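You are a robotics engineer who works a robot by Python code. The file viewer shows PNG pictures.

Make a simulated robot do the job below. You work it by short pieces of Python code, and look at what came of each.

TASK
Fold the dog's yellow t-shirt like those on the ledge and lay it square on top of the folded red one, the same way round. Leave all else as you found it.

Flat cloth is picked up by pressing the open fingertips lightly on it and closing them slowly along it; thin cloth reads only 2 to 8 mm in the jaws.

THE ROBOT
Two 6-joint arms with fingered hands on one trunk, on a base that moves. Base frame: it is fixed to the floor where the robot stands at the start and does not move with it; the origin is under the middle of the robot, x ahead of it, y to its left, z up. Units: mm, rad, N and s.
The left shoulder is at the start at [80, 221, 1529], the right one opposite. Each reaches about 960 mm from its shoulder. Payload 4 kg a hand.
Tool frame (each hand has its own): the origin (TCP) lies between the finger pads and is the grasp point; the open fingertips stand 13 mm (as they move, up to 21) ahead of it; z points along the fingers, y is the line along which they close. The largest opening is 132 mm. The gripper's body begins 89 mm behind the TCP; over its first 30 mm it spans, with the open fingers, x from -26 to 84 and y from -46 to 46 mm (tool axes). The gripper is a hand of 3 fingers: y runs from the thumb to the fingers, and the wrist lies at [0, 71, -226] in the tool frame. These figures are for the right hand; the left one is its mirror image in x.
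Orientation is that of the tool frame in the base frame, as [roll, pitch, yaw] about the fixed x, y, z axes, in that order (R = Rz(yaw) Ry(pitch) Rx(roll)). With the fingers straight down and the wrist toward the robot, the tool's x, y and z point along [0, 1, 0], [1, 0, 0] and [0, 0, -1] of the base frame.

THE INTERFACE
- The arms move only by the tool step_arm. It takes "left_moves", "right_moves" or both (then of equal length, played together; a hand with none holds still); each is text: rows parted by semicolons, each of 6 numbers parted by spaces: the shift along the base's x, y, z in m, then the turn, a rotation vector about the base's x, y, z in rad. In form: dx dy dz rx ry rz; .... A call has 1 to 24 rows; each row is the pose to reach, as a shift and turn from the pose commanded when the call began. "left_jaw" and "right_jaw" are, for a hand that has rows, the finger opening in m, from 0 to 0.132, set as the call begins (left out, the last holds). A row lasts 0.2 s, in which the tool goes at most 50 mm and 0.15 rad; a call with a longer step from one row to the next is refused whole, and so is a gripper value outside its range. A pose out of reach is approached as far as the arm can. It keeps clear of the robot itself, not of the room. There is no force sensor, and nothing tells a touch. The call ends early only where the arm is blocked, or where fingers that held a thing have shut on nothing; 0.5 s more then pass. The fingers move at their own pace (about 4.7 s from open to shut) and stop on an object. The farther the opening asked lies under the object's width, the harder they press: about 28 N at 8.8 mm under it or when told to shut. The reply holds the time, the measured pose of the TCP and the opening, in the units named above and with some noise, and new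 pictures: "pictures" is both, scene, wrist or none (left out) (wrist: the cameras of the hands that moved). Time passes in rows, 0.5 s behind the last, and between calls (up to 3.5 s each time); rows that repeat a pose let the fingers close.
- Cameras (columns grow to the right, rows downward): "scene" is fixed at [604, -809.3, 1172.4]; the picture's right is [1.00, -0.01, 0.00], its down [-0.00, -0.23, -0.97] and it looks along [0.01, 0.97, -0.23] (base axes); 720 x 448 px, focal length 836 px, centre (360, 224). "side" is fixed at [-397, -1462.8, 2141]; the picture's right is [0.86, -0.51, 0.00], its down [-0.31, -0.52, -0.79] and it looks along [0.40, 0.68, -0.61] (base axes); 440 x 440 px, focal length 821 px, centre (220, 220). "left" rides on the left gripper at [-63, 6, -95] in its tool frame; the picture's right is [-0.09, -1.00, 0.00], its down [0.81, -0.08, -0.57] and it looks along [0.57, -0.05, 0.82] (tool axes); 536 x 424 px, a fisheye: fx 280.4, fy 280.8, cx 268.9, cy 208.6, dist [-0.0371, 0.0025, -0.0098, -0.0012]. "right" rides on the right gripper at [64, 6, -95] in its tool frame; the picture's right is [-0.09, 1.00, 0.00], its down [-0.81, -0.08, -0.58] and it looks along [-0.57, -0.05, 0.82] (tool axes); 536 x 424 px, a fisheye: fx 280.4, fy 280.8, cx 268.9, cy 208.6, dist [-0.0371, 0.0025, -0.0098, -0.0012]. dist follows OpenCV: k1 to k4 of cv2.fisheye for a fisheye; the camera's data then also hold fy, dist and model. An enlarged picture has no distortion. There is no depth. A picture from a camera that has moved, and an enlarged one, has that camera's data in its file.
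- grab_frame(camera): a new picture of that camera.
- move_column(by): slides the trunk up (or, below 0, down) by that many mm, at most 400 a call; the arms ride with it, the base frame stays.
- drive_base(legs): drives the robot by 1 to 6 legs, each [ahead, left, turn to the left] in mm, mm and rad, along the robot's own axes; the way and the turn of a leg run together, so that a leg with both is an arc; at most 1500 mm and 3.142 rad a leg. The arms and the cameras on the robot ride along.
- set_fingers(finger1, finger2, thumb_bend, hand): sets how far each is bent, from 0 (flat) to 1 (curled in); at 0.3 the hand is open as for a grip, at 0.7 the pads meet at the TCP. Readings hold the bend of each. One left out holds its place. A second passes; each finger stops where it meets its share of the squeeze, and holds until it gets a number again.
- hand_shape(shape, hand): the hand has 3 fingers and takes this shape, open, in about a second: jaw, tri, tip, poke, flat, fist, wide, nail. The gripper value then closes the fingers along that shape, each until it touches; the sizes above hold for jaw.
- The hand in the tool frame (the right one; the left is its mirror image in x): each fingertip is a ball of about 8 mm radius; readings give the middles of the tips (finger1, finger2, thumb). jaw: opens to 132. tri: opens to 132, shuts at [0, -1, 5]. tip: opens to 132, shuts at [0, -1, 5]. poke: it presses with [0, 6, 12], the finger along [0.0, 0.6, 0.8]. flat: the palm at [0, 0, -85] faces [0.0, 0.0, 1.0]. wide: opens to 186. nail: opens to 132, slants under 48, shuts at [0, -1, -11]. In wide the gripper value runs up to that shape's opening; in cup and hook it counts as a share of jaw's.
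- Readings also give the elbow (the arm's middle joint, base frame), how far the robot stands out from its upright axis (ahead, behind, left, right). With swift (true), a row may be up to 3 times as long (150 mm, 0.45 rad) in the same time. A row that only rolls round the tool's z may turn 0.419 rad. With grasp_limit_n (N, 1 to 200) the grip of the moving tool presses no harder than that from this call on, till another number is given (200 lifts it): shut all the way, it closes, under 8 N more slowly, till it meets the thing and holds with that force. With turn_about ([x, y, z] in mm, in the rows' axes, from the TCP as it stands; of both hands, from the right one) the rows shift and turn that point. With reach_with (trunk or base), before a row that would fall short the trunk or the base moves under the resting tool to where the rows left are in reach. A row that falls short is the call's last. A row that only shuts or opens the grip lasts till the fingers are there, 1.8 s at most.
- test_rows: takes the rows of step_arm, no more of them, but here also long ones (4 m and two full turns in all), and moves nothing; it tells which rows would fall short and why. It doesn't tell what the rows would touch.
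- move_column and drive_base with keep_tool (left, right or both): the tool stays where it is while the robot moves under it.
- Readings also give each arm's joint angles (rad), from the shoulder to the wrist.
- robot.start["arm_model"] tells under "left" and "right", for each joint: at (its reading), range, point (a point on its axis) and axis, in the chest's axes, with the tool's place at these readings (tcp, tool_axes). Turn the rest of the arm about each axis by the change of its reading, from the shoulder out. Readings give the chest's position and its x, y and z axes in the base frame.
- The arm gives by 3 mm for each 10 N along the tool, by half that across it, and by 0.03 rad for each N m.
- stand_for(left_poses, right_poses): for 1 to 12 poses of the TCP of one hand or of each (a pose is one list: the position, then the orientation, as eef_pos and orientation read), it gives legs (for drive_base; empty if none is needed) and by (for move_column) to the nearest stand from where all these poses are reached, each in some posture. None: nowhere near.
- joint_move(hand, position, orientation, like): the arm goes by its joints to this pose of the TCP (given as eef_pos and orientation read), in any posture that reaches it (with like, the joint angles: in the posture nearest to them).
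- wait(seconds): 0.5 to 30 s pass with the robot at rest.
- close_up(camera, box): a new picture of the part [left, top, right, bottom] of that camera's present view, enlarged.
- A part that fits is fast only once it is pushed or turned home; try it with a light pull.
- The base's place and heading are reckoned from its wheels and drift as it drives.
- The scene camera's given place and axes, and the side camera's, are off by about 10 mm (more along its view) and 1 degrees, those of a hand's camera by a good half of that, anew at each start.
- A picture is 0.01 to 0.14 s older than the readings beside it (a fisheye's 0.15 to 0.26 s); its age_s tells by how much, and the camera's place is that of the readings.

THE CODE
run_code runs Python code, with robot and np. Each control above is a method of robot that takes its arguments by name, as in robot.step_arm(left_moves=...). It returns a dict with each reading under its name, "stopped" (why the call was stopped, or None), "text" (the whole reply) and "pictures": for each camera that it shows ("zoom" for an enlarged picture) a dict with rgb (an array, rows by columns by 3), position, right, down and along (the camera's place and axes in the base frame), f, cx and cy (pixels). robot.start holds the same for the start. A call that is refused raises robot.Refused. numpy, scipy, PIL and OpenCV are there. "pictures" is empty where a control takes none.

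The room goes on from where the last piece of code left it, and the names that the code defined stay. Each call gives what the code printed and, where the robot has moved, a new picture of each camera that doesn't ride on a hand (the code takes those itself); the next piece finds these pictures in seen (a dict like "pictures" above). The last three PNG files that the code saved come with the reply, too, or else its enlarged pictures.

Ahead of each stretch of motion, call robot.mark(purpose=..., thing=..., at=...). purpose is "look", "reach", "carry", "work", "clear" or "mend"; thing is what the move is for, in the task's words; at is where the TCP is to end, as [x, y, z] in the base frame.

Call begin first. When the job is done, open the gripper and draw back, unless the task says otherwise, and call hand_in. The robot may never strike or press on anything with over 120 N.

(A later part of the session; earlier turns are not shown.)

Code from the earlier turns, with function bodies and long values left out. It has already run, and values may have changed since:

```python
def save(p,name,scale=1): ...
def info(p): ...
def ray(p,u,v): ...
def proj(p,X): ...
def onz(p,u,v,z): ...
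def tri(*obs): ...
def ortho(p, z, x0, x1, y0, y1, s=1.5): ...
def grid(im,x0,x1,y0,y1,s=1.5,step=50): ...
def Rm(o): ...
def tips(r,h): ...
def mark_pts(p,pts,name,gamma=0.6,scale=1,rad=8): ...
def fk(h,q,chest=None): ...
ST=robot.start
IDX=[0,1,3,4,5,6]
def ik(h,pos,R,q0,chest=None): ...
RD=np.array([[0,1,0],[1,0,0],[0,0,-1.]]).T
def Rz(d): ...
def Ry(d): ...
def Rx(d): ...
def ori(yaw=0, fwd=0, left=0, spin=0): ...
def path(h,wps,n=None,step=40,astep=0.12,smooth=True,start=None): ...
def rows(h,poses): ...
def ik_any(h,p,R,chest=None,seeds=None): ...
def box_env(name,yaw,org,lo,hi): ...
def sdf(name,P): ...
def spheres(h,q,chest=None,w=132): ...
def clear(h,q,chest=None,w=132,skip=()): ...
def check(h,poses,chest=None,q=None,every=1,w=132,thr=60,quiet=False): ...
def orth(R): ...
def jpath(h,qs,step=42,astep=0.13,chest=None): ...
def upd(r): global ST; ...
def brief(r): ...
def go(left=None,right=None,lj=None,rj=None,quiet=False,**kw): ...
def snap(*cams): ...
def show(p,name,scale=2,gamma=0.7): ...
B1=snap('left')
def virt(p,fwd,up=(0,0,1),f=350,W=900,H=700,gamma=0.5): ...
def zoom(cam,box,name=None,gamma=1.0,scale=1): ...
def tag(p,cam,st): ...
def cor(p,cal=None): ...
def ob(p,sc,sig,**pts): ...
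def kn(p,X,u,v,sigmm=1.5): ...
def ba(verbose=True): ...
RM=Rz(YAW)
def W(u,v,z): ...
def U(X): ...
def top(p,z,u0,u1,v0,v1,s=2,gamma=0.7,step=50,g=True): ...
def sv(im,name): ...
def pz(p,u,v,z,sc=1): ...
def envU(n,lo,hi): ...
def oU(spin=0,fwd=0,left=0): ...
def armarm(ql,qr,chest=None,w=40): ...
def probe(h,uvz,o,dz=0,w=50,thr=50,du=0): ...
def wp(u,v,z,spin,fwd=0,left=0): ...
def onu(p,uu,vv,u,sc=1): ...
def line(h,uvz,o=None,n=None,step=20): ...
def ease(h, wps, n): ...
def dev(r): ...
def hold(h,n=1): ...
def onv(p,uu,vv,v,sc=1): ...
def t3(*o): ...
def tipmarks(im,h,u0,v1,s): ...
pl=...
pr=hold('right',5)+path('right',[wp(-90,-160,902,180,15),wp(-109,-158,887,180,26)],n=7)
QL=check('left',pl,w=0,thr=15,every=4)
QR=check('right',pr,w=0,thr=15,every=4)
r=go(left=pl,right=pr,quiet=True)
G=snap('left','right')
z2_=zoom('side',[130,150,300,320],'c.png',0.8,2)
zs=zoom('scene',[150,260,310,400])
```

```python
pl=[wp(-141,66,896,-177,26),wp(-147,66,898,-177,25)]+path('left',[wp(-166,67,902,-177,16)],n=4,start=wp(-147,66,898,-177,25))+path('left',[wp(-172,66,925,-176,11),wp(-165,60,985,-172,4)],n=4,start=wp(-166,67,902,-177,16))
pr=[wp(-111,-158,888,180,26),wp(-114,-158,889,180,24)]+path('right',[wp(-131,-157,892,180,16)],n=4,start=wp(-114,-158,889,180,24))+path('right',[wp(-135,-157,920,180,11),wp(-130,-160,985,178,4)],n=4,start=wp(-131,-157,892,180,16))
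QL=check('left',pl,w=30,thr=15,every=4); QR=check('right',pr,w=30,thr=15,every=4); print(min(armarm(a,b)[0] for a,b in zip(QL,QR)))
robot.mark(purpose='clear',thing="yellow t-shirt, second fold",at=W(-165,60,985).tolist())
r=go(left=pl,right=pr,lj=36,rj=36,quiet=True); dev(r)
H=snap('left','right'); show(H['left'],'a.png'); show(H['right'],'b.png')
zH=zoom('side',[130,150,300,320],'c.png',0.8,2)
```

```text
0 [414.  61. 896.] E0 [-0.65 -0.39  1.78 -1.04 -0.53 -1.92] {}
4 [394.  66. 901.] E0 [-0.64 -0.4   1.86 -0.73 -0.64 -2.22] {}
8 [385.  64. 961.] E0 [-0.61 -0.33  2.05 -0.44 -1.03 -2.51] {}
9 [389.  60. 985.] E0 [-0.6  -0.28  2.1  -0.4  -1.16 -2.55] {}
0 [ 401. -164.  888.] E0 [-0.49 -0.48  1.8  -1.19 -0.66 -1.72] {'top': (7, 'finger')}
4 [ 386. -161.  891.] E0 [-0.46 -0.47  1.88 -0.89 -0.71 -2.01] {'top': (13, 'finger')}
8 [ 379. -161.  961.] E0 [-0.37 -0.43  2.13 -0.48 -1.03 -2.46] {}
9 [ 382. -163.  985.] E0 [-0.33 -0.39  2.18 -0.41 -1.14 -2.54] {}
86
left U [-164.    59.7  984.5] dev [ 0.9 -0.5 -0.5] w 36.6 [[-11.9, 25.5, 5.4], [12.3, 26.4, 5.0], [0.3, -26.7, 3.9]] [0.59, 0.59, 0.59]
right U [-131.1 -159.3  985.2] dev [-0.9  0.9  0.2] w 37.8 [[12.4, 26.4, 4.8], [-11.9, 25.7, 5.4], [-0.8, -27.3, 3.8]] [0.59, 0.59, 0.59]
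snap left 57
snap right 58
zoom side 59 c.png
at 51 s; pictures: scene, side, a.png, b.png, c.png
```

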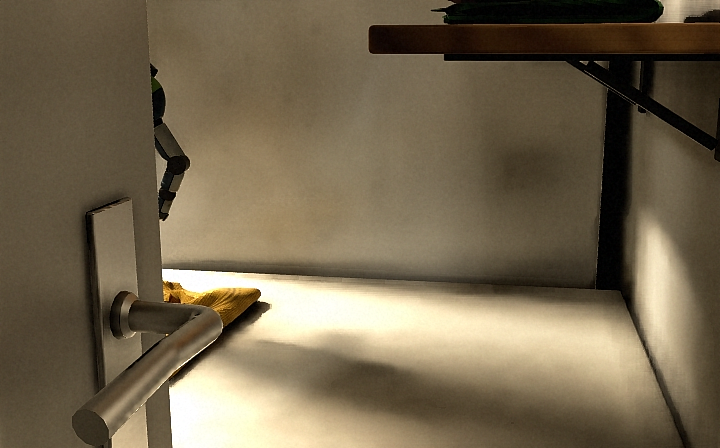

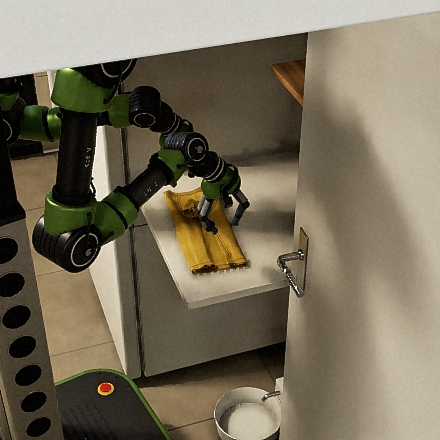

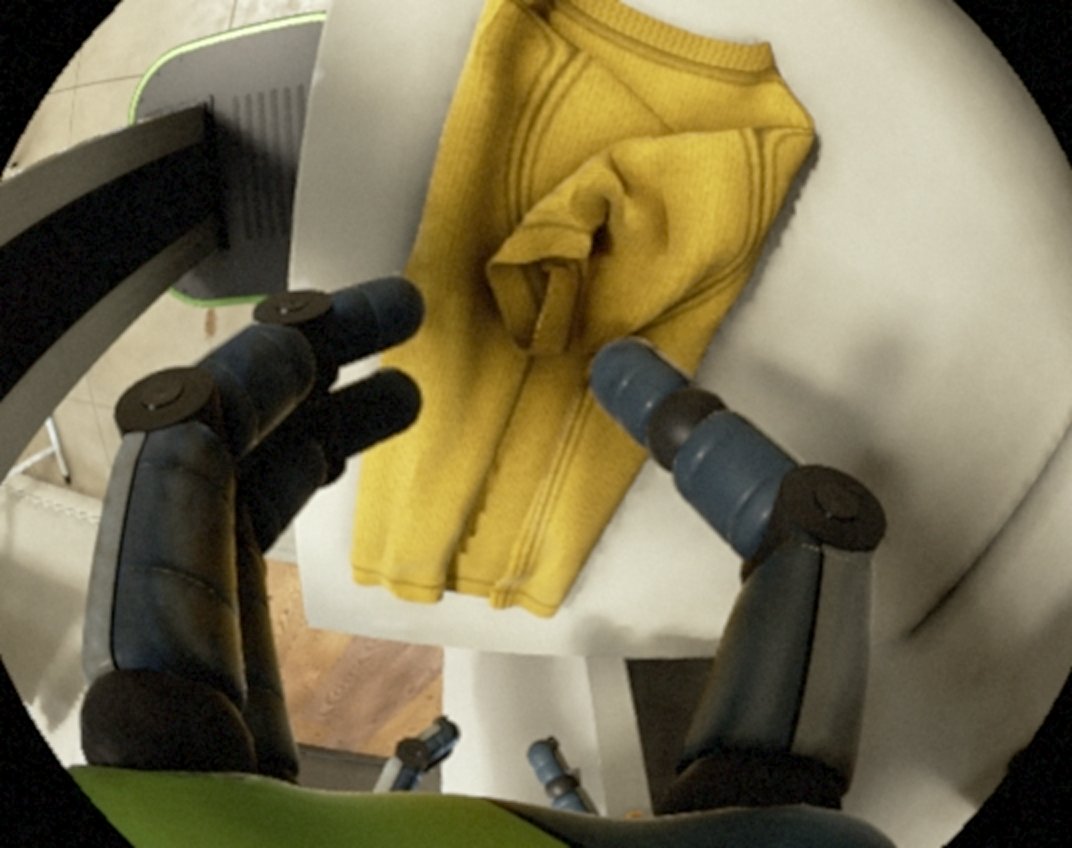

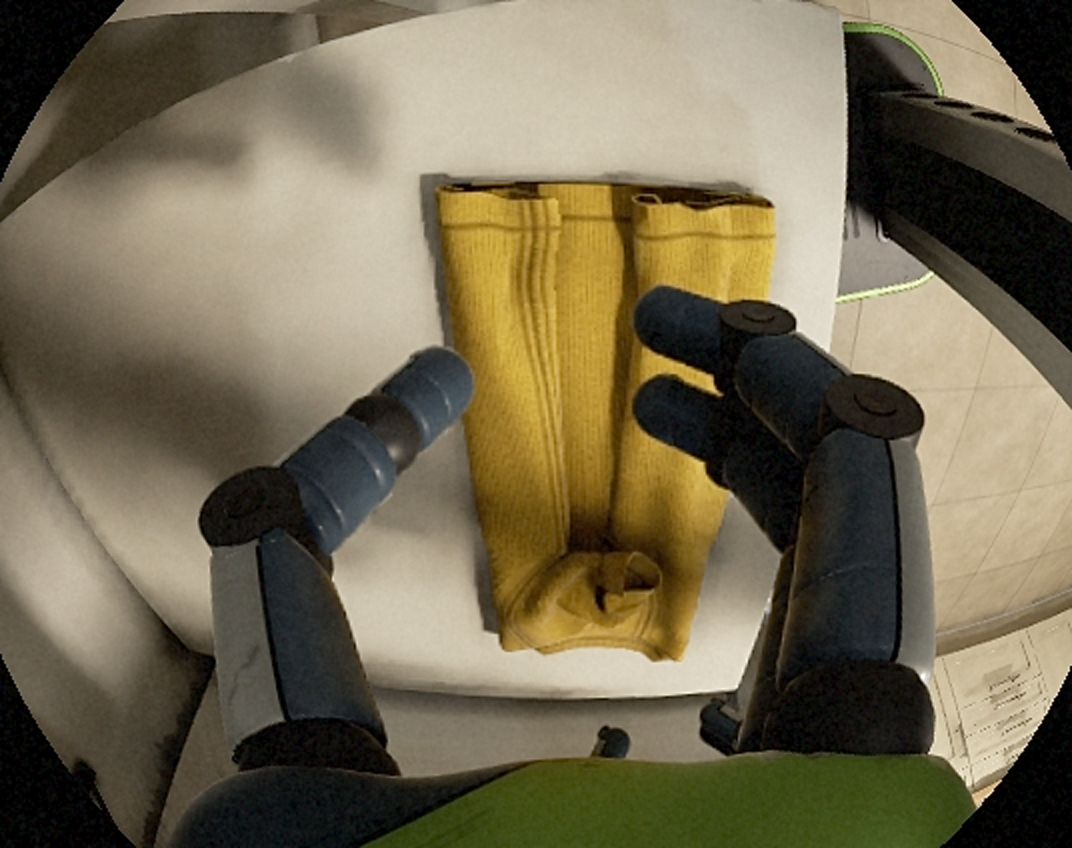

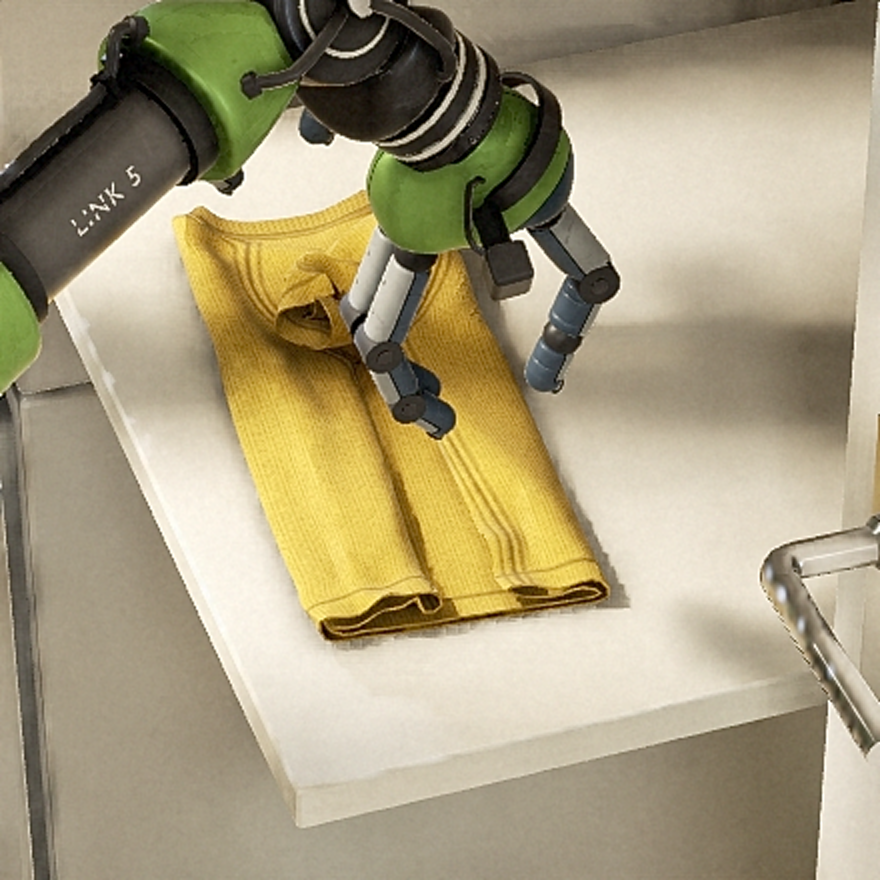

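```python
zl=zoom('left',[220,40,380,200],'a.png',0.7,1.8)
zr=zoom('right',[245,245,355,345],'b.png',0.7,1.8)
sv(np.hstack([top(H['left'],872,-240,0,-220,200,2.2,step=20),top(H['right'],872,-240,0,-220,200,2.2,step=20),top(zH,872,-240,0,-220,200,2.2,step=20)]),'c.png')
```

```text
zoom left 60 a.png
zoom right 61 b.png
at 51 s; pictures: a.png, b.png, c.png
```

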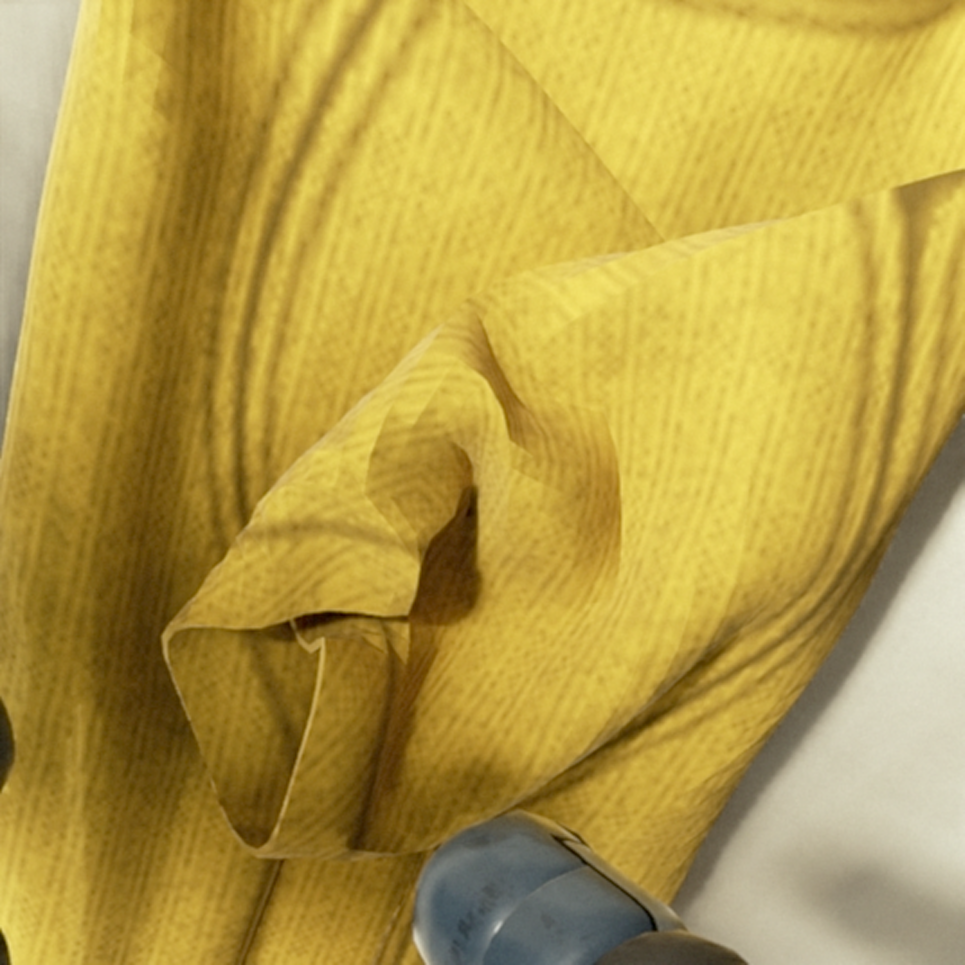

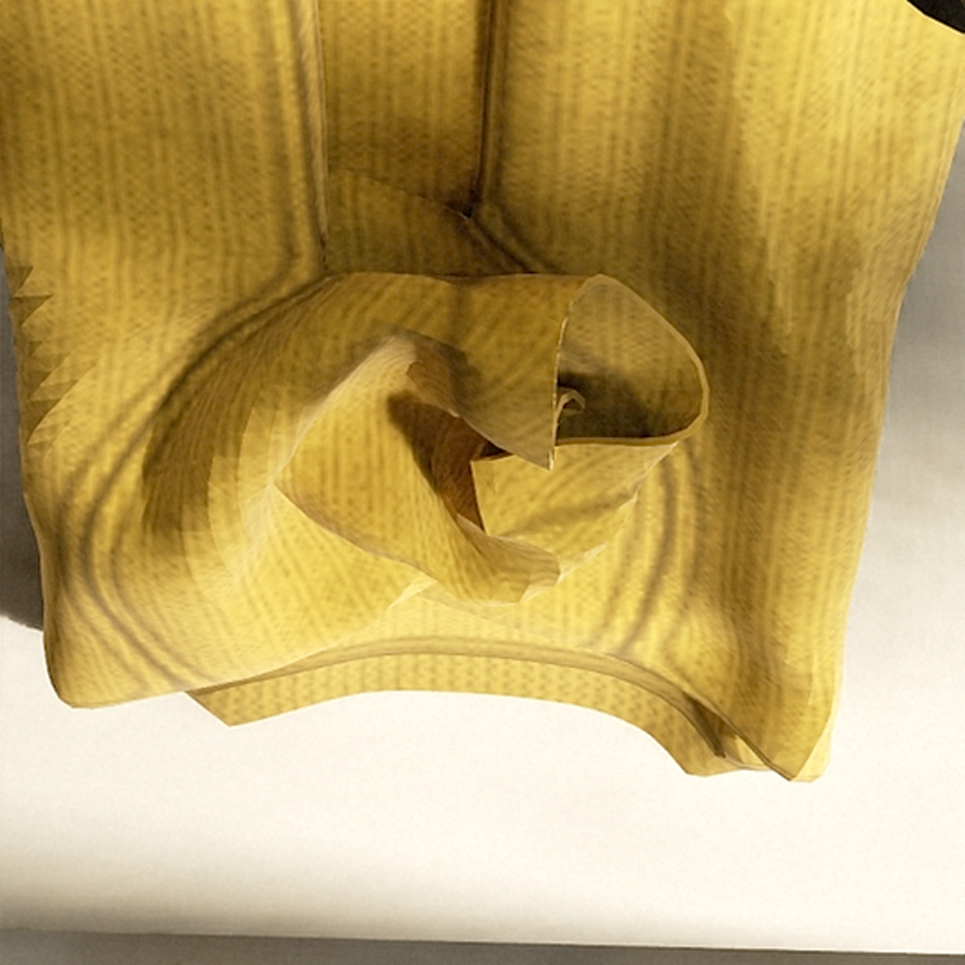

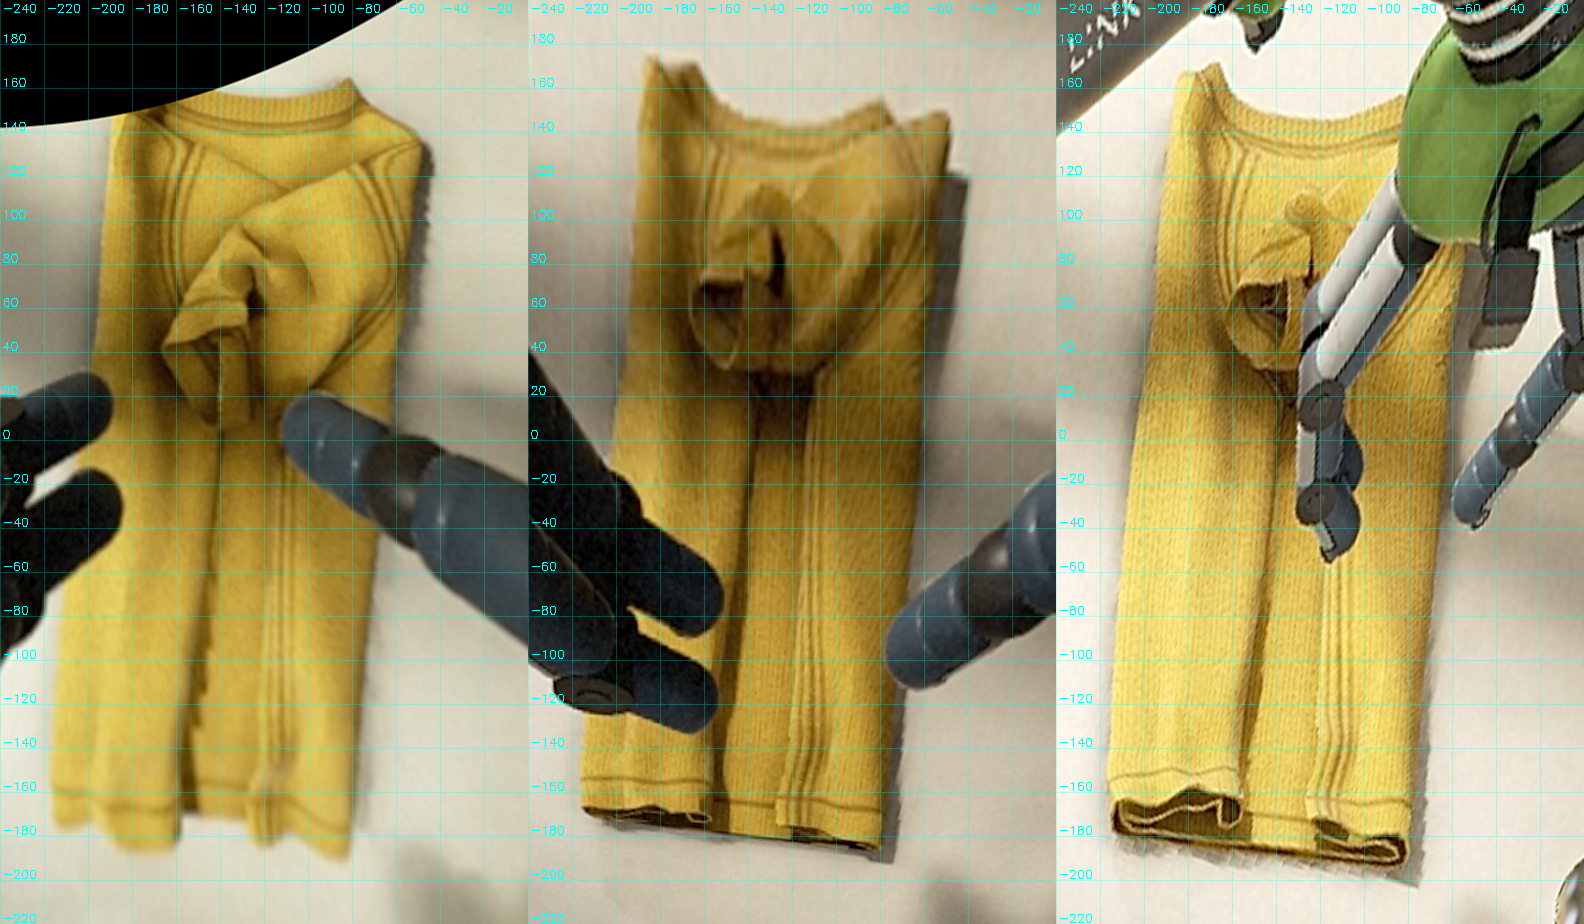

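```python
for n,a,b in [('near',(165,637),(702,425)),('low',(258,852),(598,275)),('cusp',(322,645),(551,467)),('pt',(410,615),(472,462)),('hump',(475,305),(520,600)),('ridge',(620,480),(275,487))]:
    print(n,t3((zl,*a,1.8),(zr,*b,1.8)))
L,R_=H['left'],H['right']
print('neckB',t3((L,768,42,2),(zr,230,724,1.8)),'shB',t3((L,813,132,2),(zr,58,700,1.8)))
print('shA',t3((zH,174,217,2),(zr,815,778,1.8)),'neckA',t3((zH,200,206,2),(zr,690,773,1.8)))
print('hemA',t3((L,353,577,2),(R_,774,203,2),(zH,321,626,2)),'hemB',t3((L,553,615,2),(R_,438,190,2),(zH,607,590,2)))
print('flapA',t3((L,440,600,2),(R_,633,198,2),(zH,437,597,2)),'flapB',t3((L,492,603,2),(R_,558,200,2),(zH,508,591,2)))
```

```text
near (array([-166. ,   47.5,  888.5]), [0.9, 0.9])
low (array([-148.1,   14. ,  889. ]), [2.9, 2.9])
cusp (array([-143.3,   52.3,  891.8]), [0.5, 0.5])
pt (array([-130.9,   57.8,  886.8]), [0.1, 0.1])
hump (array([-134.9,  100. ,  883.5]), [1.5, 1.5])
ridge (array([-99.3,  80.9, 873.6]), [1.9, 1.9])
neckB (array([-78.9, 166. , 866.6]), [0.2, 0.2]) shB (array([-52.9, 135.1, 879.3]), [0.9, 0.9])
shA (array([-185.6,  154.8,  881.9]), [1.1, 1.1]) neckA (array([-165.2,  177.2,  868.9]), [0.9, 0.9])
hemA (array([-215. , -168.7,  873. ]), [1.0, 0.5, 1.4]) hemB (array([ -80.9, -186.3,  871.7]), [1.2, 1.7, 1.5])
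flapA (array([-158.3, -173.3,  877.7]), [1.0, 1.4, 0.4]) flapB (array([-126.1, -175.1,  874.2]), [0.6, 1.9, 1.5])
at 51 s; pictures: none, as the robot has not moved
```

```python
def spheres(h,q,chest=None,w=132):
    p,R,pts=fk(h,q,chest); s=-1 if h=='left' else 1
    S=[];N=[]; o=w/2+8
    for x,sg in ((12,1),(-12,1),(0,-1)):
        knee=np.array([x,sg*(40+0.18*w),-46+0.06*w]); tip=np.array([x,sg*o,5]); base=np.array([x,sg*30,-90])
        for t in (0,.25,.5,.75,1): S.append((*(p+R@(tip*(1-t)+knee*t)),8+3*t));N.append('finger')
        for t in (.33,.66,1): S.append((*(p+R@(knee*(1-t)+base*t)),11));N.append('finger')
    for c,r,n in (((0,-14,-115),33,'palm'),((0,14,-120),35,'palm'),((0,10,-135),42,'body'),((66*s,6,-103),19,'cam'),((-40*s,5,-125),15,'clip'),((0,38,-180),35,'neck')):
        S.append((*(p+R@np.array(c,float)),r));N.append(n)
    S.append((*pts[6],40));N.append('wrist'); S.append((*pts[5],58));N.append('wrist5')
    for t in np.linspace(0.15,0.85,5): S.append((*(pts[3]*(1-t)+pts[5]*t),45));N.append('fore')
    S.append((*pts[3],70));N.append('elbow')
    for t in (0.25,0.5,0.75): S.append((*(pts[1]*(1-t)+pts[3]*t),55));N.append('upper')
    return np.array(S),N
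print('cab back edge',[onu(B1['left'],a,b,368,2) for a,b in ((945,822),(985,795),(1005,783))])
envU('cab',(55,-400,1470),(400,257,2200))
V0=-40
def pair(u,z,fwd,half=48,lean=10,v0=None,yaw=0,sl=-179,sr=180):
    v0=V0 if v0 is None else v0
    # lean: about the closing axis, wrists apart
    RL=RM@Rz(yaw)@Ry(-fwd)@Rx(-lean)@Rz(sl)@RD; RR=RM@Rz(yaw)@Ry(-fwd)@Rx(lean)@Rz(sr)@RD
    e=RM@Rz(yaw)@np.array([0,half,0.]); c=W(u,v0,z)
    return (c+e,RL),(c-e,RR)
def pcheck(prs,w=10,thr=30,every=1,chest=None):
    QL=check('left',[a for a,b in prs],chest=chest,quiet=True);QR=check('right',[b for a,b in prs],chest=chest,quiet=True)
    for i,(a,b) in enumerate(zip(QL,QR)):
        if i%every==0 or i==len(prs)-1: print(i,U(prs[i][0][0]).round(),a[IDX].round(2),b[IDX].round(2),armarm(a,b,chest,w),{k:v for k,v in clear('left',a,chest,w).items() if v[0]<thr},{k:v for k,v in clear('right',b,chest,w).items() if v[0]<thr})
    return QL,QR
for lean in (5,12):
    key=[pair(*k,lean=lean) for k in [(-200,940,5),(-220,878,6),(-150,980,0),(-50,1020,-5),(60,950,-10),(95,880,-12),(70,1060,15),(50,1200,45),(70,1330,70),(160,1395,82),(310,1390,82),(250,1310,70),(180,1228,52),(120,1235,52)]]
    pcheck(key)
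    print(robot.test_rows(left_moves=rows('left',[a for a,b in key]),right_moves=rows('right',[b for a,b in key]))['text'])
```

```text
cab back edge [array([ 368.,   75., 1505.]), array([ 368.,  105., 1502.]), array([ 368.,  121., 1503.])]
0 [-200.    8.  940.] [-0.75 -0.35  2.02 -0.41 -0.98 -2.42] [-0.73 -0.46  2.09 -0.62 -1.11 -2.07] (8, 'clip', 'clip') {} {}
1 [-220.    8.  878.] [-0.81 -0.39  1.85 -0.54 -0.82 -2.23] [-0.82 -0.48  1.91 -0.74 -1.01 -1.84] (8, 'clip', 'clip') {'top': (4, 'finger')} {'top': (4, 'finger')}
2 [-150.    8.  980.] [-0.63 -0.18  2.01 -0.25 -1.18 -2.63] [-0.51 -0.32  2.13 -0.39 -1.22 -2.39] (8, 'clip', 'clip') {} {}
3 [ -50.    8. 1020.] [-0.51  0.14  1.8  -0.13 -1.34 -2.78] [-0.29 -0.03  1.99 -0.21 -1.39 -2.65] (8, 'clip', 'clip') {} {}
4 [ 60.   8. 950.] [-0.44  0.47  1.13 -0.08 -1.08 -2.82] [-0.17  0.26  1.44 -0.12 -1.19 -2.73] (8, 'clip', 'clip') {'ledge': (28, 'wrist')} {'ledge': (28, 'wrist')}
5 [ 95.   8. 880.] [-0.42  0.81  0.31 -0.09 -0.63 -2.8 ] [-0.14  0.41  1.02 -0.11 -0.94 -2.73] (8, 'clip', 'clip') {'ledge': (7, 'wrist5'), 'top': (6, 'finger')} {'ledge': (7, 'wrist5'), 'top': (6, 'finger')}
6 [  70.    8. 1060.] [-0.48  0.25  1.67 -0.22 -0.99 -2.78] [-0.24  0.08  1.89 -0.33 -1.07 -2.67] (8, 'clip', 'clip') {} {}
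7 [  50.    8. 1200.] [-0.56  0.06  2.08 -0.49 -0.72 -2.66] [-0.38 -0.1   2.25 -0.71 -0.82 -2.5 ] (8, 'clip', 'clip') {} {}
8 [  70.    8. 1330.] [-0.57  0.08  2.15 -0.81 -0.42 -2.44] [-0.39 -0.06  2.32 -1.06 -0.55 -2.31] (8, 'clip', 'clip') {} {}
9 [ 160.    8. 1395.] [-0.49  0.31  1.89 -1.26 -0.21 -1.98] [-0.26  0.16  2.11 -1.24 -0.33 -2.11] (8, 'clip', 'clip') {'cab': (12, 'palm')} {'cab': (12, 'palm')}
10 [ 310.    8. 1390.] [-0.42  0.67  1.28 -2.49 -0.23 -0.69] [-0.13  0.48  1.61 -1.81 -0.21 -1.44] (8, 'clip', 'clip') {'cab': (17, 'palm')} {'cab': (17, 'palm')}
11 [ 250.    8. 1310.] [-0.44  0.48  1.52 -1.2  -0.2  -1.97] [-0.18  0.3   1.79 -1.06 -0.32 -2.17] (8, 'clip', 'clip') {} {}
12 [ 180.    8. 1228.] [-0.47  0.33  1.72 -0.5  -0.49 -2.64] [-0.23  0.17  1.95 -0.64 -0.61 -2.55] (8, 'clip', 'clip') {'pile': (-7, 'finger')} {'pile': (-6, 'finger')}
13 [ 120.    8. 1235.] [-0.51  0.2   1.93 -0.5  -0.58 -2.65] [-0.29  0.04  2.13 -0.69 -0.68 -2.53] (8, 'clip', 'clip') {'pile': (21, 'finger')} {'pile': (21, 'finger')}
every row is in reach
left fingertips at the last pose, as now bent (base frame): [[650.0, -32.0, 1210.0], [644.0, -55.0, 1211.0], [679.0, -48.0, 1253.0]]
right fingertips at the last pose, as now bent (base frame): [[628.0, -148.0, 1211.0], [631.0, -124.0, 1213.0], [660.0, -142.0, 1254.0]]
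10 [ 846.  -80. 1390.] E3 [-0.36  0.66  1.29 -0.08  0.17 -3.  ] {'wallF': (34, 'finger'), 'cab': (0, 'finger')}
0 [-200.    8.  940.] [-0.66 -0.39  2.03 -0.25 -0.87 -2.5 ] [-0.64 -0.52  2.11 -0.53 -0.95 -2.08] (39, 'clip', 'clip') {} {}
1 [-220.    8.  878.] [-0.71 -0.42  1.87 -0.37 -0.68 -2.34] [-0.74 -0.53  1.93 -0.69 -0.84 -1.82] (39, 'clip', 'clip') {'top': (3, 'finger')} {'top': (3, 'finger')}
2 [-150.    8.  980.] [-0.55 -0.21  2.03 -0.1  -1.11 -2.67] [-0.42 -0.37  2.16 -0.27 -1.11 -2.42] (39, 'clip', 'clip') {} {}
3 [ -50.    8. 1020.] [-0.45  0.11  1.82 -0.   -1.3  -2.78] [-0.22 -0.06  2.02 -0.09 -1.32 -2.65] (39, 'clip', 'clip') {} {}
4 [ 60.   8. 950.] [-0.39  0.45  1.15  0.05 -1.05 -2.85] [-0.11  0.23  1.47  0.   -1.15 -2.75] (39, 'clip', 'clip') {} {}
5 [ 95.   8. 880.] [-0.37  0.75  0.42  0.1  -0.65 -2.91] [-0.09  0.38  1.05  0.03 -0.91 -2.78] (39, 'clip', 'clip') {'ledge': (10, 'wrist5'), 'top': (6, 'finger')} {'ledge': (10, 'wrist5'), 'top': (6, 'finger')}
6 [  70.    8. 1060.] [-0.42  0.23  1.69 -0.06 -0.95 -2.83] [-0.18  0.05  1.92 -0.17 -1.01 -2.71] (39, 'clip', 'clip') {} {}
7 [  50.    8. 1200.] [-0.49  0.04  2.1  -0.25 -0.66 -2.77] [-0.3  -0.13  2.28 -0.51 -0.72 -2.57] (39, 'clip', 'clip') {} {}
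8 [  70.    8. 1330.] [-0.49  0.07  2.17 -0.42 -0.34 -2.7 ] [-0.31 -0.09  2.35 -0.79 -0.43 -2.44] (39, 'clip', 'clip') {} {}
9 [ 160.    8. 1395.] [-0.43  0.3   1.91 -0.63 -0.1  -2.5 ] [-0.19  0.14  2.13 -0.87 -0.21 -2.35] (39, 'clip', 'clip') {'cab': (12, 'palm')} {'cab': (12, 'palm')}
10 [ 310.    8. 1390.] [-0.36  0.66  1.29 -0.08  0.17 -3.  ] [-0.08  0.47  1.62 -2.06 -0.08 -1.09] (41, 'clip', 'clip') {'cab': (17, 'palm')} {'cab': (17, 'palm')}
11 [ 250.    8. 1310.] [-0.39  0.47  1.53 -0.51 -0.09 -2.56] [-0.12  0.29  1.81 -0.66 -0.21 -2.47] (39, 'clip', 'clip') {} {}
12 [ 180.    8. 1228.] [-0.41  0.32  1.73 -0.18 -0.44 -2.84] [-0.16  0.15  1.97 -0.38 -0.53 -2.69] (39, 'clip', 'clip') {'pile': (-7, 'finger')} {'pile': (-7, 'finger')}
13 [ 120.    8. 1235.] [-0.45  0.19  1.94 -0.22 -0.52 -2.81] [-0.22  0.02  2.15 -0.45 -0.6  -2.64] (39, 'clip', 'clip') {'pile': (20, 'finger')} {'pile': (20, 'finger')}
left hand would fall short: row 12, 13, 14 (row 12: the arm can't take that pose from this posture; short by 45.0 mm and 0.105 rad; another posture of the arm reaches the last pose; with reach_with the robot looks for a place from which the rows are in reach)
left fingertips at the last pose, as now bent (base frame): [[651.0, -33.0, 1209.0], [643.0, -55.0, 1212.0], [679.0, -49.0, 1253.0]]
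right fingertips at the last pose, as now bent (base frame): [[629.0, -147.0, 1210.0], [629.0, -123.0, 1214.0], [660.0, -141.0, 1254.0]]
at 51 s; pictures: scene, side
```

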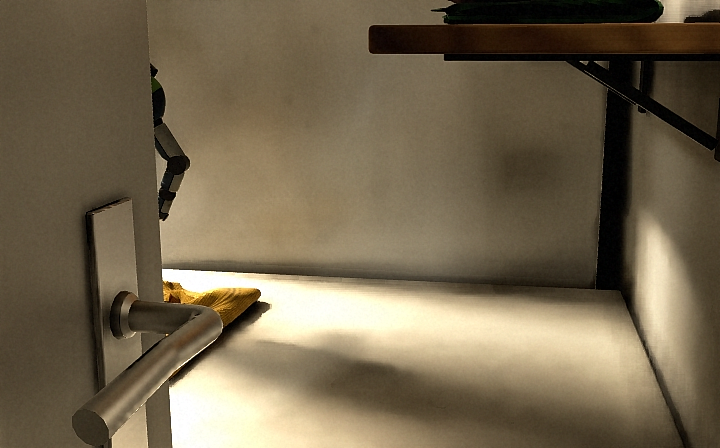

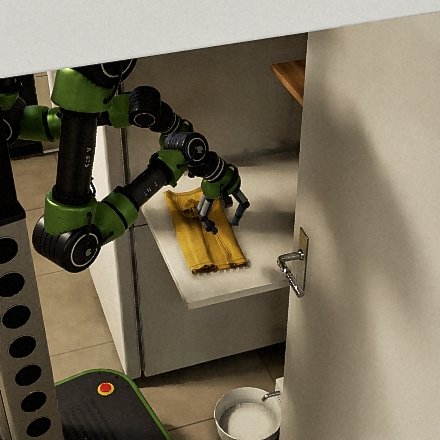

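```python
envU('cab',(55,-400,1495),(400,257,2200))
pl=path('left',[wp(-120,58,935,-172,6),wp(-103,57,900,-172,6),wp(-108,57,888,-172,6)],n=6)+path('left',[wp(-166,60,887,-172,6)],n=5,start=wp(-108,57,888,-172,6))+path('left',[wp(-174,60,895,-171,6),wp(-170,50,935,-160,5),wp(-150,30,975,-140,3)],n=6,start=wp(-166,60,887,-172,6))
pr=path('right',[wp(-200,-230,985,178,4)],n=len(pl))
QL=check('left',pl,w=10,thr=15,every=4); QR=check('right',pr,w=36,thr=45,every=8); print(min(armarm(a,b)[0] for a,b in zip(QL,QR)))
robot.mark(purpose='work',thing="smooth the yellow t-shirt's bunched sleeve",at=W(-166,60,887).tolist())
r=go(left=pl,right=pr,lj=12,quiet=True); dev(r)
H=snap('left','right'); show(H['left'],'a.png'); show(H['right'],'b.png')
zH=zoom('side',[130,150,300,320],'c.png',0.8,2)
```

```text
0 [404.  56. 972.] E0 [-0.59 -0.25  2.03 -0.4  -1.11 -2.55] {}
4 [449.  46. 906.] E0 [-0.55 -0.15  1.75 -0.44 -0.9  -2.49] {}
8 [411.  55. 887.] E0 [-0.59 -0.24  1.77 -0.49 -0.87 -2.41] {'top': (14, 'finger')}
12 [382.  53. 929.] E0 [-0.68 -0.28  1.94 -0.59 -1.11 -2.21] {}
16 [398.  28. 975.] E0 [-0.74 -0.12  1.93 -0.68 -1.52 -1.95] {}
0 [ 378. -166.  985.] E0 [-0.33 -0.41  2.19 -0.41 -1.13 -2.54] {}
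8 [ 339. -192.  985.] E0 [-0.26 -0.54  2.27 -0.38 -1.06 -2.59] {}
16 [ 300. -218.  985.] E0 [-0.15 -0.67  2.33 -0.31 -0.95 -2.68] {}
96
left U [-148.9   29.9  974.2] dev [ 1.  -0.3 -0.8] w 12.3 [[-12.3, 14.7, 4.5], [11.2, 12.8, 5.4], [0.4, -15.3, 3.1]] [0.67, 0.67, 0.66]
right U [-200.5 -229.3  985.7] dev [-0.3  0.7  0.7] w 37.8 [[12.4, 26.4, 4.8], [-11.9, 25.7, 5.4], [-0.8, -27.3, 3.8]] [0.59, 0.59, 0.59]
snap left 62
snap right 63
zoom side 64 c.png
at 55 s; pictures: scene, side, a.png, b.png, c.png
```

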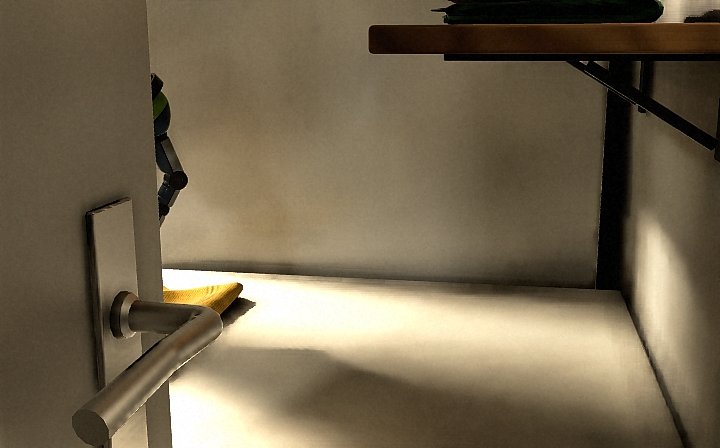

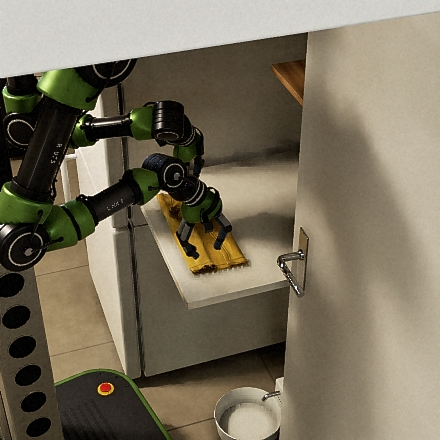

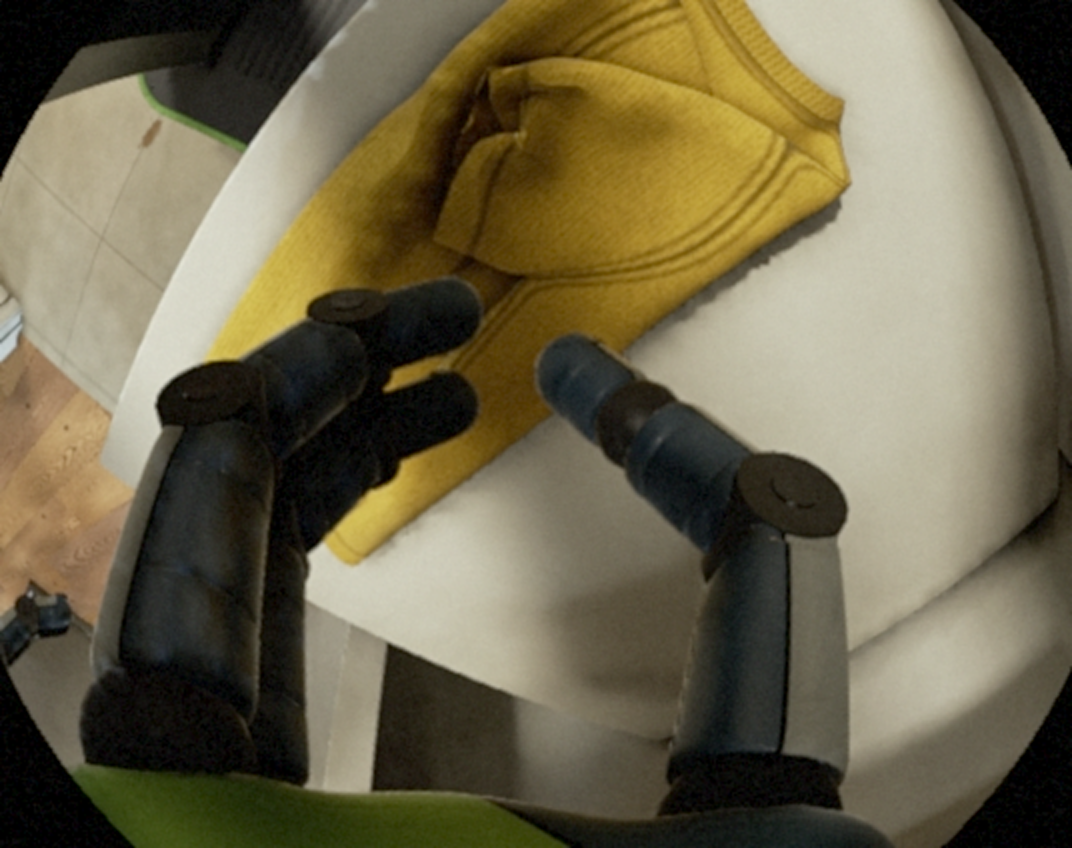

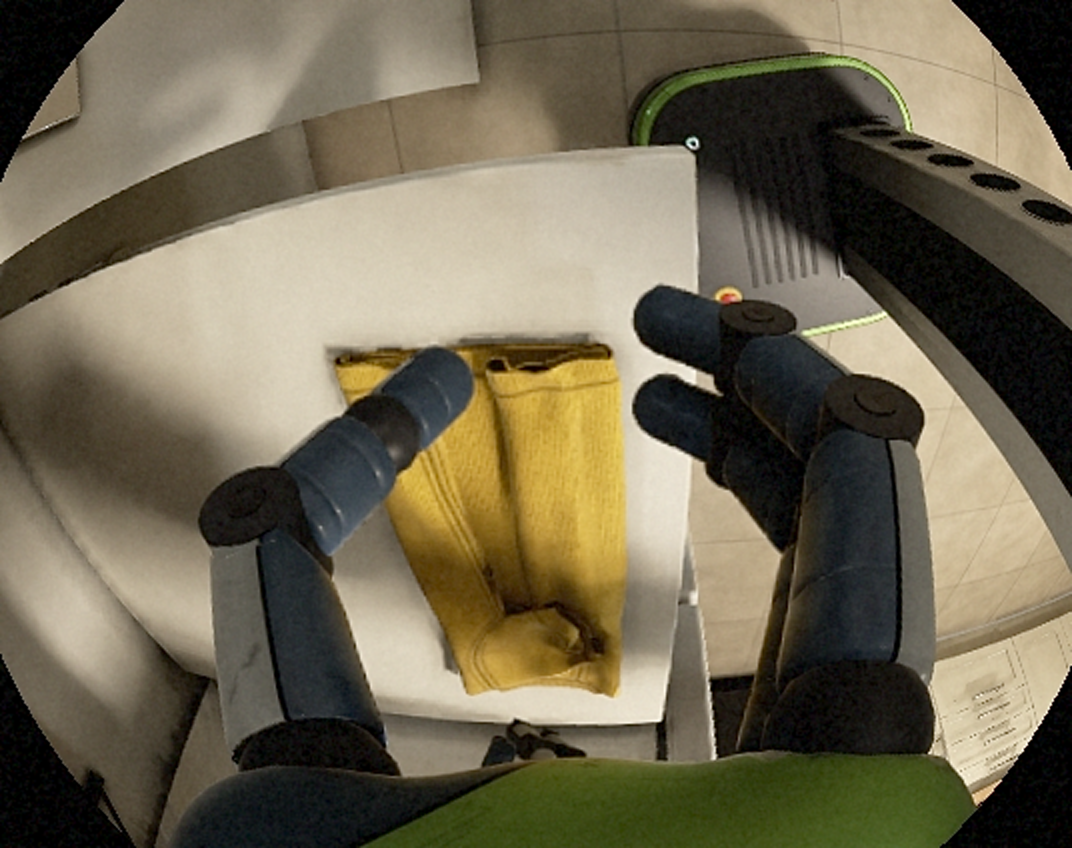

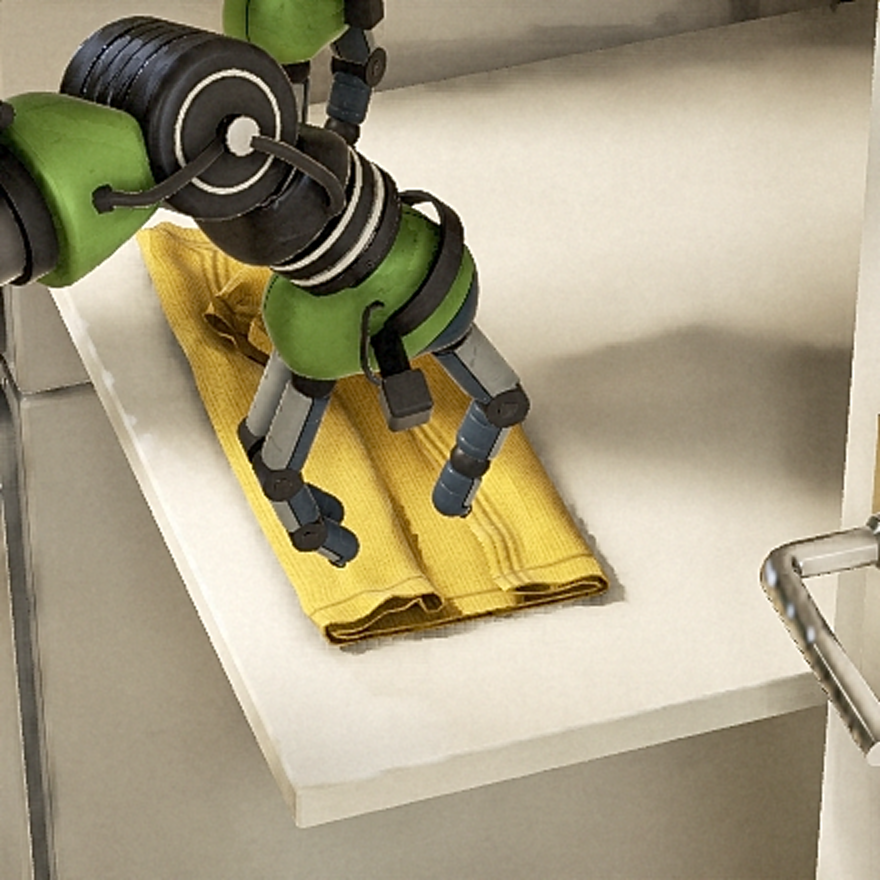

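```python
sv(np.hstack([top(H['left'],872,-260,-20,-220,200,2.2,step=20),top(H['right'],872,-260,-20,-220,200,2.2,step=20),top(zH,872,-260,-20,-220,200,2.2,step=20)]),'c.png')
L,R_=H['left'],H['right']
print('shB',t3((L,849,183,2),(R_,468,694,2)),'neckB',pz(L,843,101,866,2))
print('shA',t3((zH,138,234,2),(R_,617,694,2)))
print('hemA',t3((R_,611,352,2),(zH,326,630,2)),'hemB',t3((L,355,563,2),(R_,335,364,2),(zH,607,585,2)))
```

```text
shB (array([-76.2, 143.8, 881.4]), [1.1, 1.1]) neckB [-99.6 167.9 866. ]
shA (array([-204.2,  157.4,  873.4]), [0.8, 0.8])
hemA (array([-212.3, -173.1,  873.5]), [0.1, 0.1]) hemB (array([ -78.6, -180.7,  870.2]), [0.9, 2.1, 1.8])
at 55 s; pictures: c.png
```

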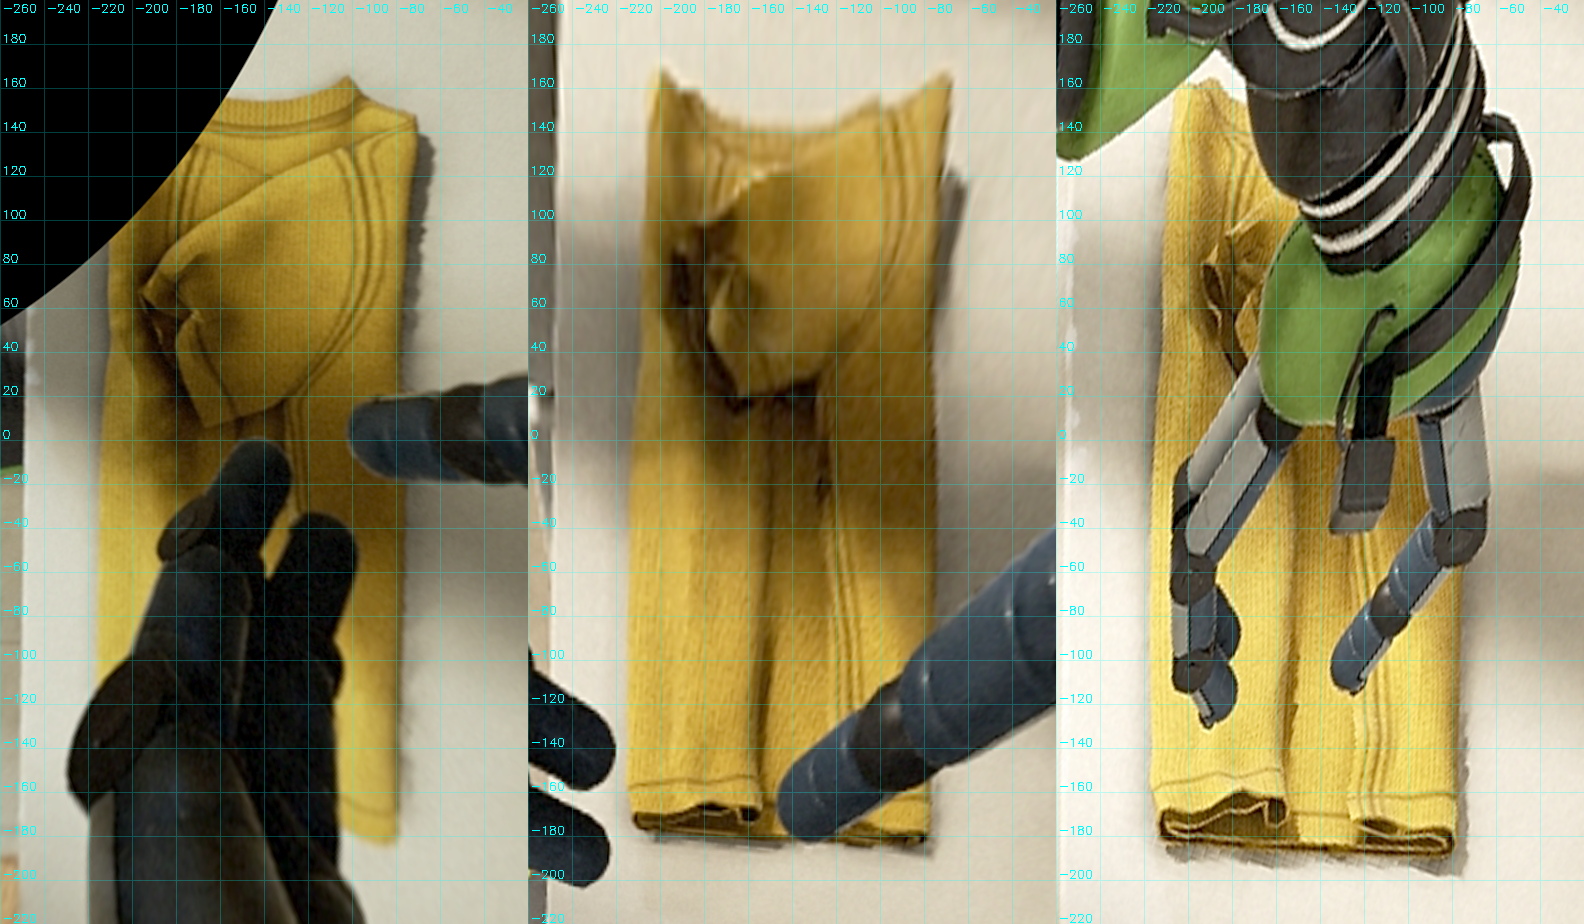

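```python
def turnpose(u,v,z,psi): return (W(u,v,z),RM@Rz(psi)@Rx(2)@Rz(-91)@RD)
pl=path('left',[turnpose(-143,5,935,-6),turnpose(-143,0,900,0)],n=19)+[turnpose(-143,0,z,0) for z in (892,885,880,876)]
QL=check('left',pl,w=132,thr=25,every=6); print(min(armarm(a,ST['right_joint angles'],w=132) for a in QL))
def turnpath(a,b,n):
    out=[]
    for f in np.linspace(a,b,n+1)[1:]:
        g=1-(1-f)**1.6
        out.append(turnpose(-143+91*g,-40*f,876,-89*f))
    return out
Q2=check('left',turnpath(0,1,16),q=QL[-1],w=132,thr=25,every=4); print(min(armarm(a,ST['right_joint angles'],w=132) for a in Q2))
t=robot.test_rows(left_moves=rows('left',pl[::4]+turnpath(0,1,8)))['text'];print(t)
assert 'every row is in reach' in t
robot.mark(purpose='reach',thing="yellow t-shirt, middle of the folded strip",at=W(-143,0,876).tolist())
r=go(left=pl,lj=132,quiet=True); dev(r)
H=snap('left'); show(H['left'],'a.png')
```

```text
0 [399.  26. 975.] E0 [-0.75 -0.1   1.92 -0.7  -1.55 -1.91] {}
6 [400.  18. 968.] E0 [-0.77 -0.03  1.82 -0.74 -1.74 -1.69] {}
12 [400.   8. 951.] E0 [-0.78  0.05  1.68 -0.74 -1.89 -1.45] {}
18 [400.  -3. 900.] E0 [-0.78  0.13  1.43 -0.65 -1.94 -1.12] {}
22 [400.  -3. 876.] E0 [-0.78  0.14  1.35 -0.63 -1.88 -1.08] {'top': (2, 'finger')}
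(59, 'wrist5', 'clip')
0 [408.  -7. 876.] E0 [-0.78  0.15  1.34 -0.66 -1.82 -1.15] {'top': (2, 'finger')}
4 [437. -23. 876.] E0 [-0.78  0.16  1.33 -0.73 -1.57 -1.45] {'top': (2, 'finger')}
8 [461. -38. 876.] E0 [-0.76  0.15  1.34 -0.72 -1.3  -1.76] {'top': (2, 'finger')}
12 [477. -51. 876.] E0 [-0.72  0.13  1.36 -0.6  -1.04 -2.13] {'top': (2, 'finger')}
15 [481. -60. 876.] E0 [-0.68  0.12  1.38 -0.43 -0.88 -2.48] {'top': (2, 'finger')}
(58, 'wrist5', 'clip')
every row is in reach
left fingertips at the last pose, as now bent (base frame): [[470.0, -46.0, 870.0], [467.0, -69.0, 870.0], [497.0, -63.0, 872.0]]
left U [-142.5   -1.   877.1] dev [ 0.3 -1.1  1.1] w 131.4 [[-12.3, 74.0, 4.3], [11.9, 74.3, 5.1], [-1.4, -75.0, 4.3]] [0.3, 0.3, 0.26]
right U [-200.5 -229.4  985.6] dev [-0.3  0.6  0.6] w 37.8 [[12.4, 26.4, 4.8], [-11.9, 25.7, 5.4], [-0.8, -27.3, 3.8]] [0.59, 0.59, 0.59]
snap left 65
at 60 s; pictures: scene, side, a.png
```

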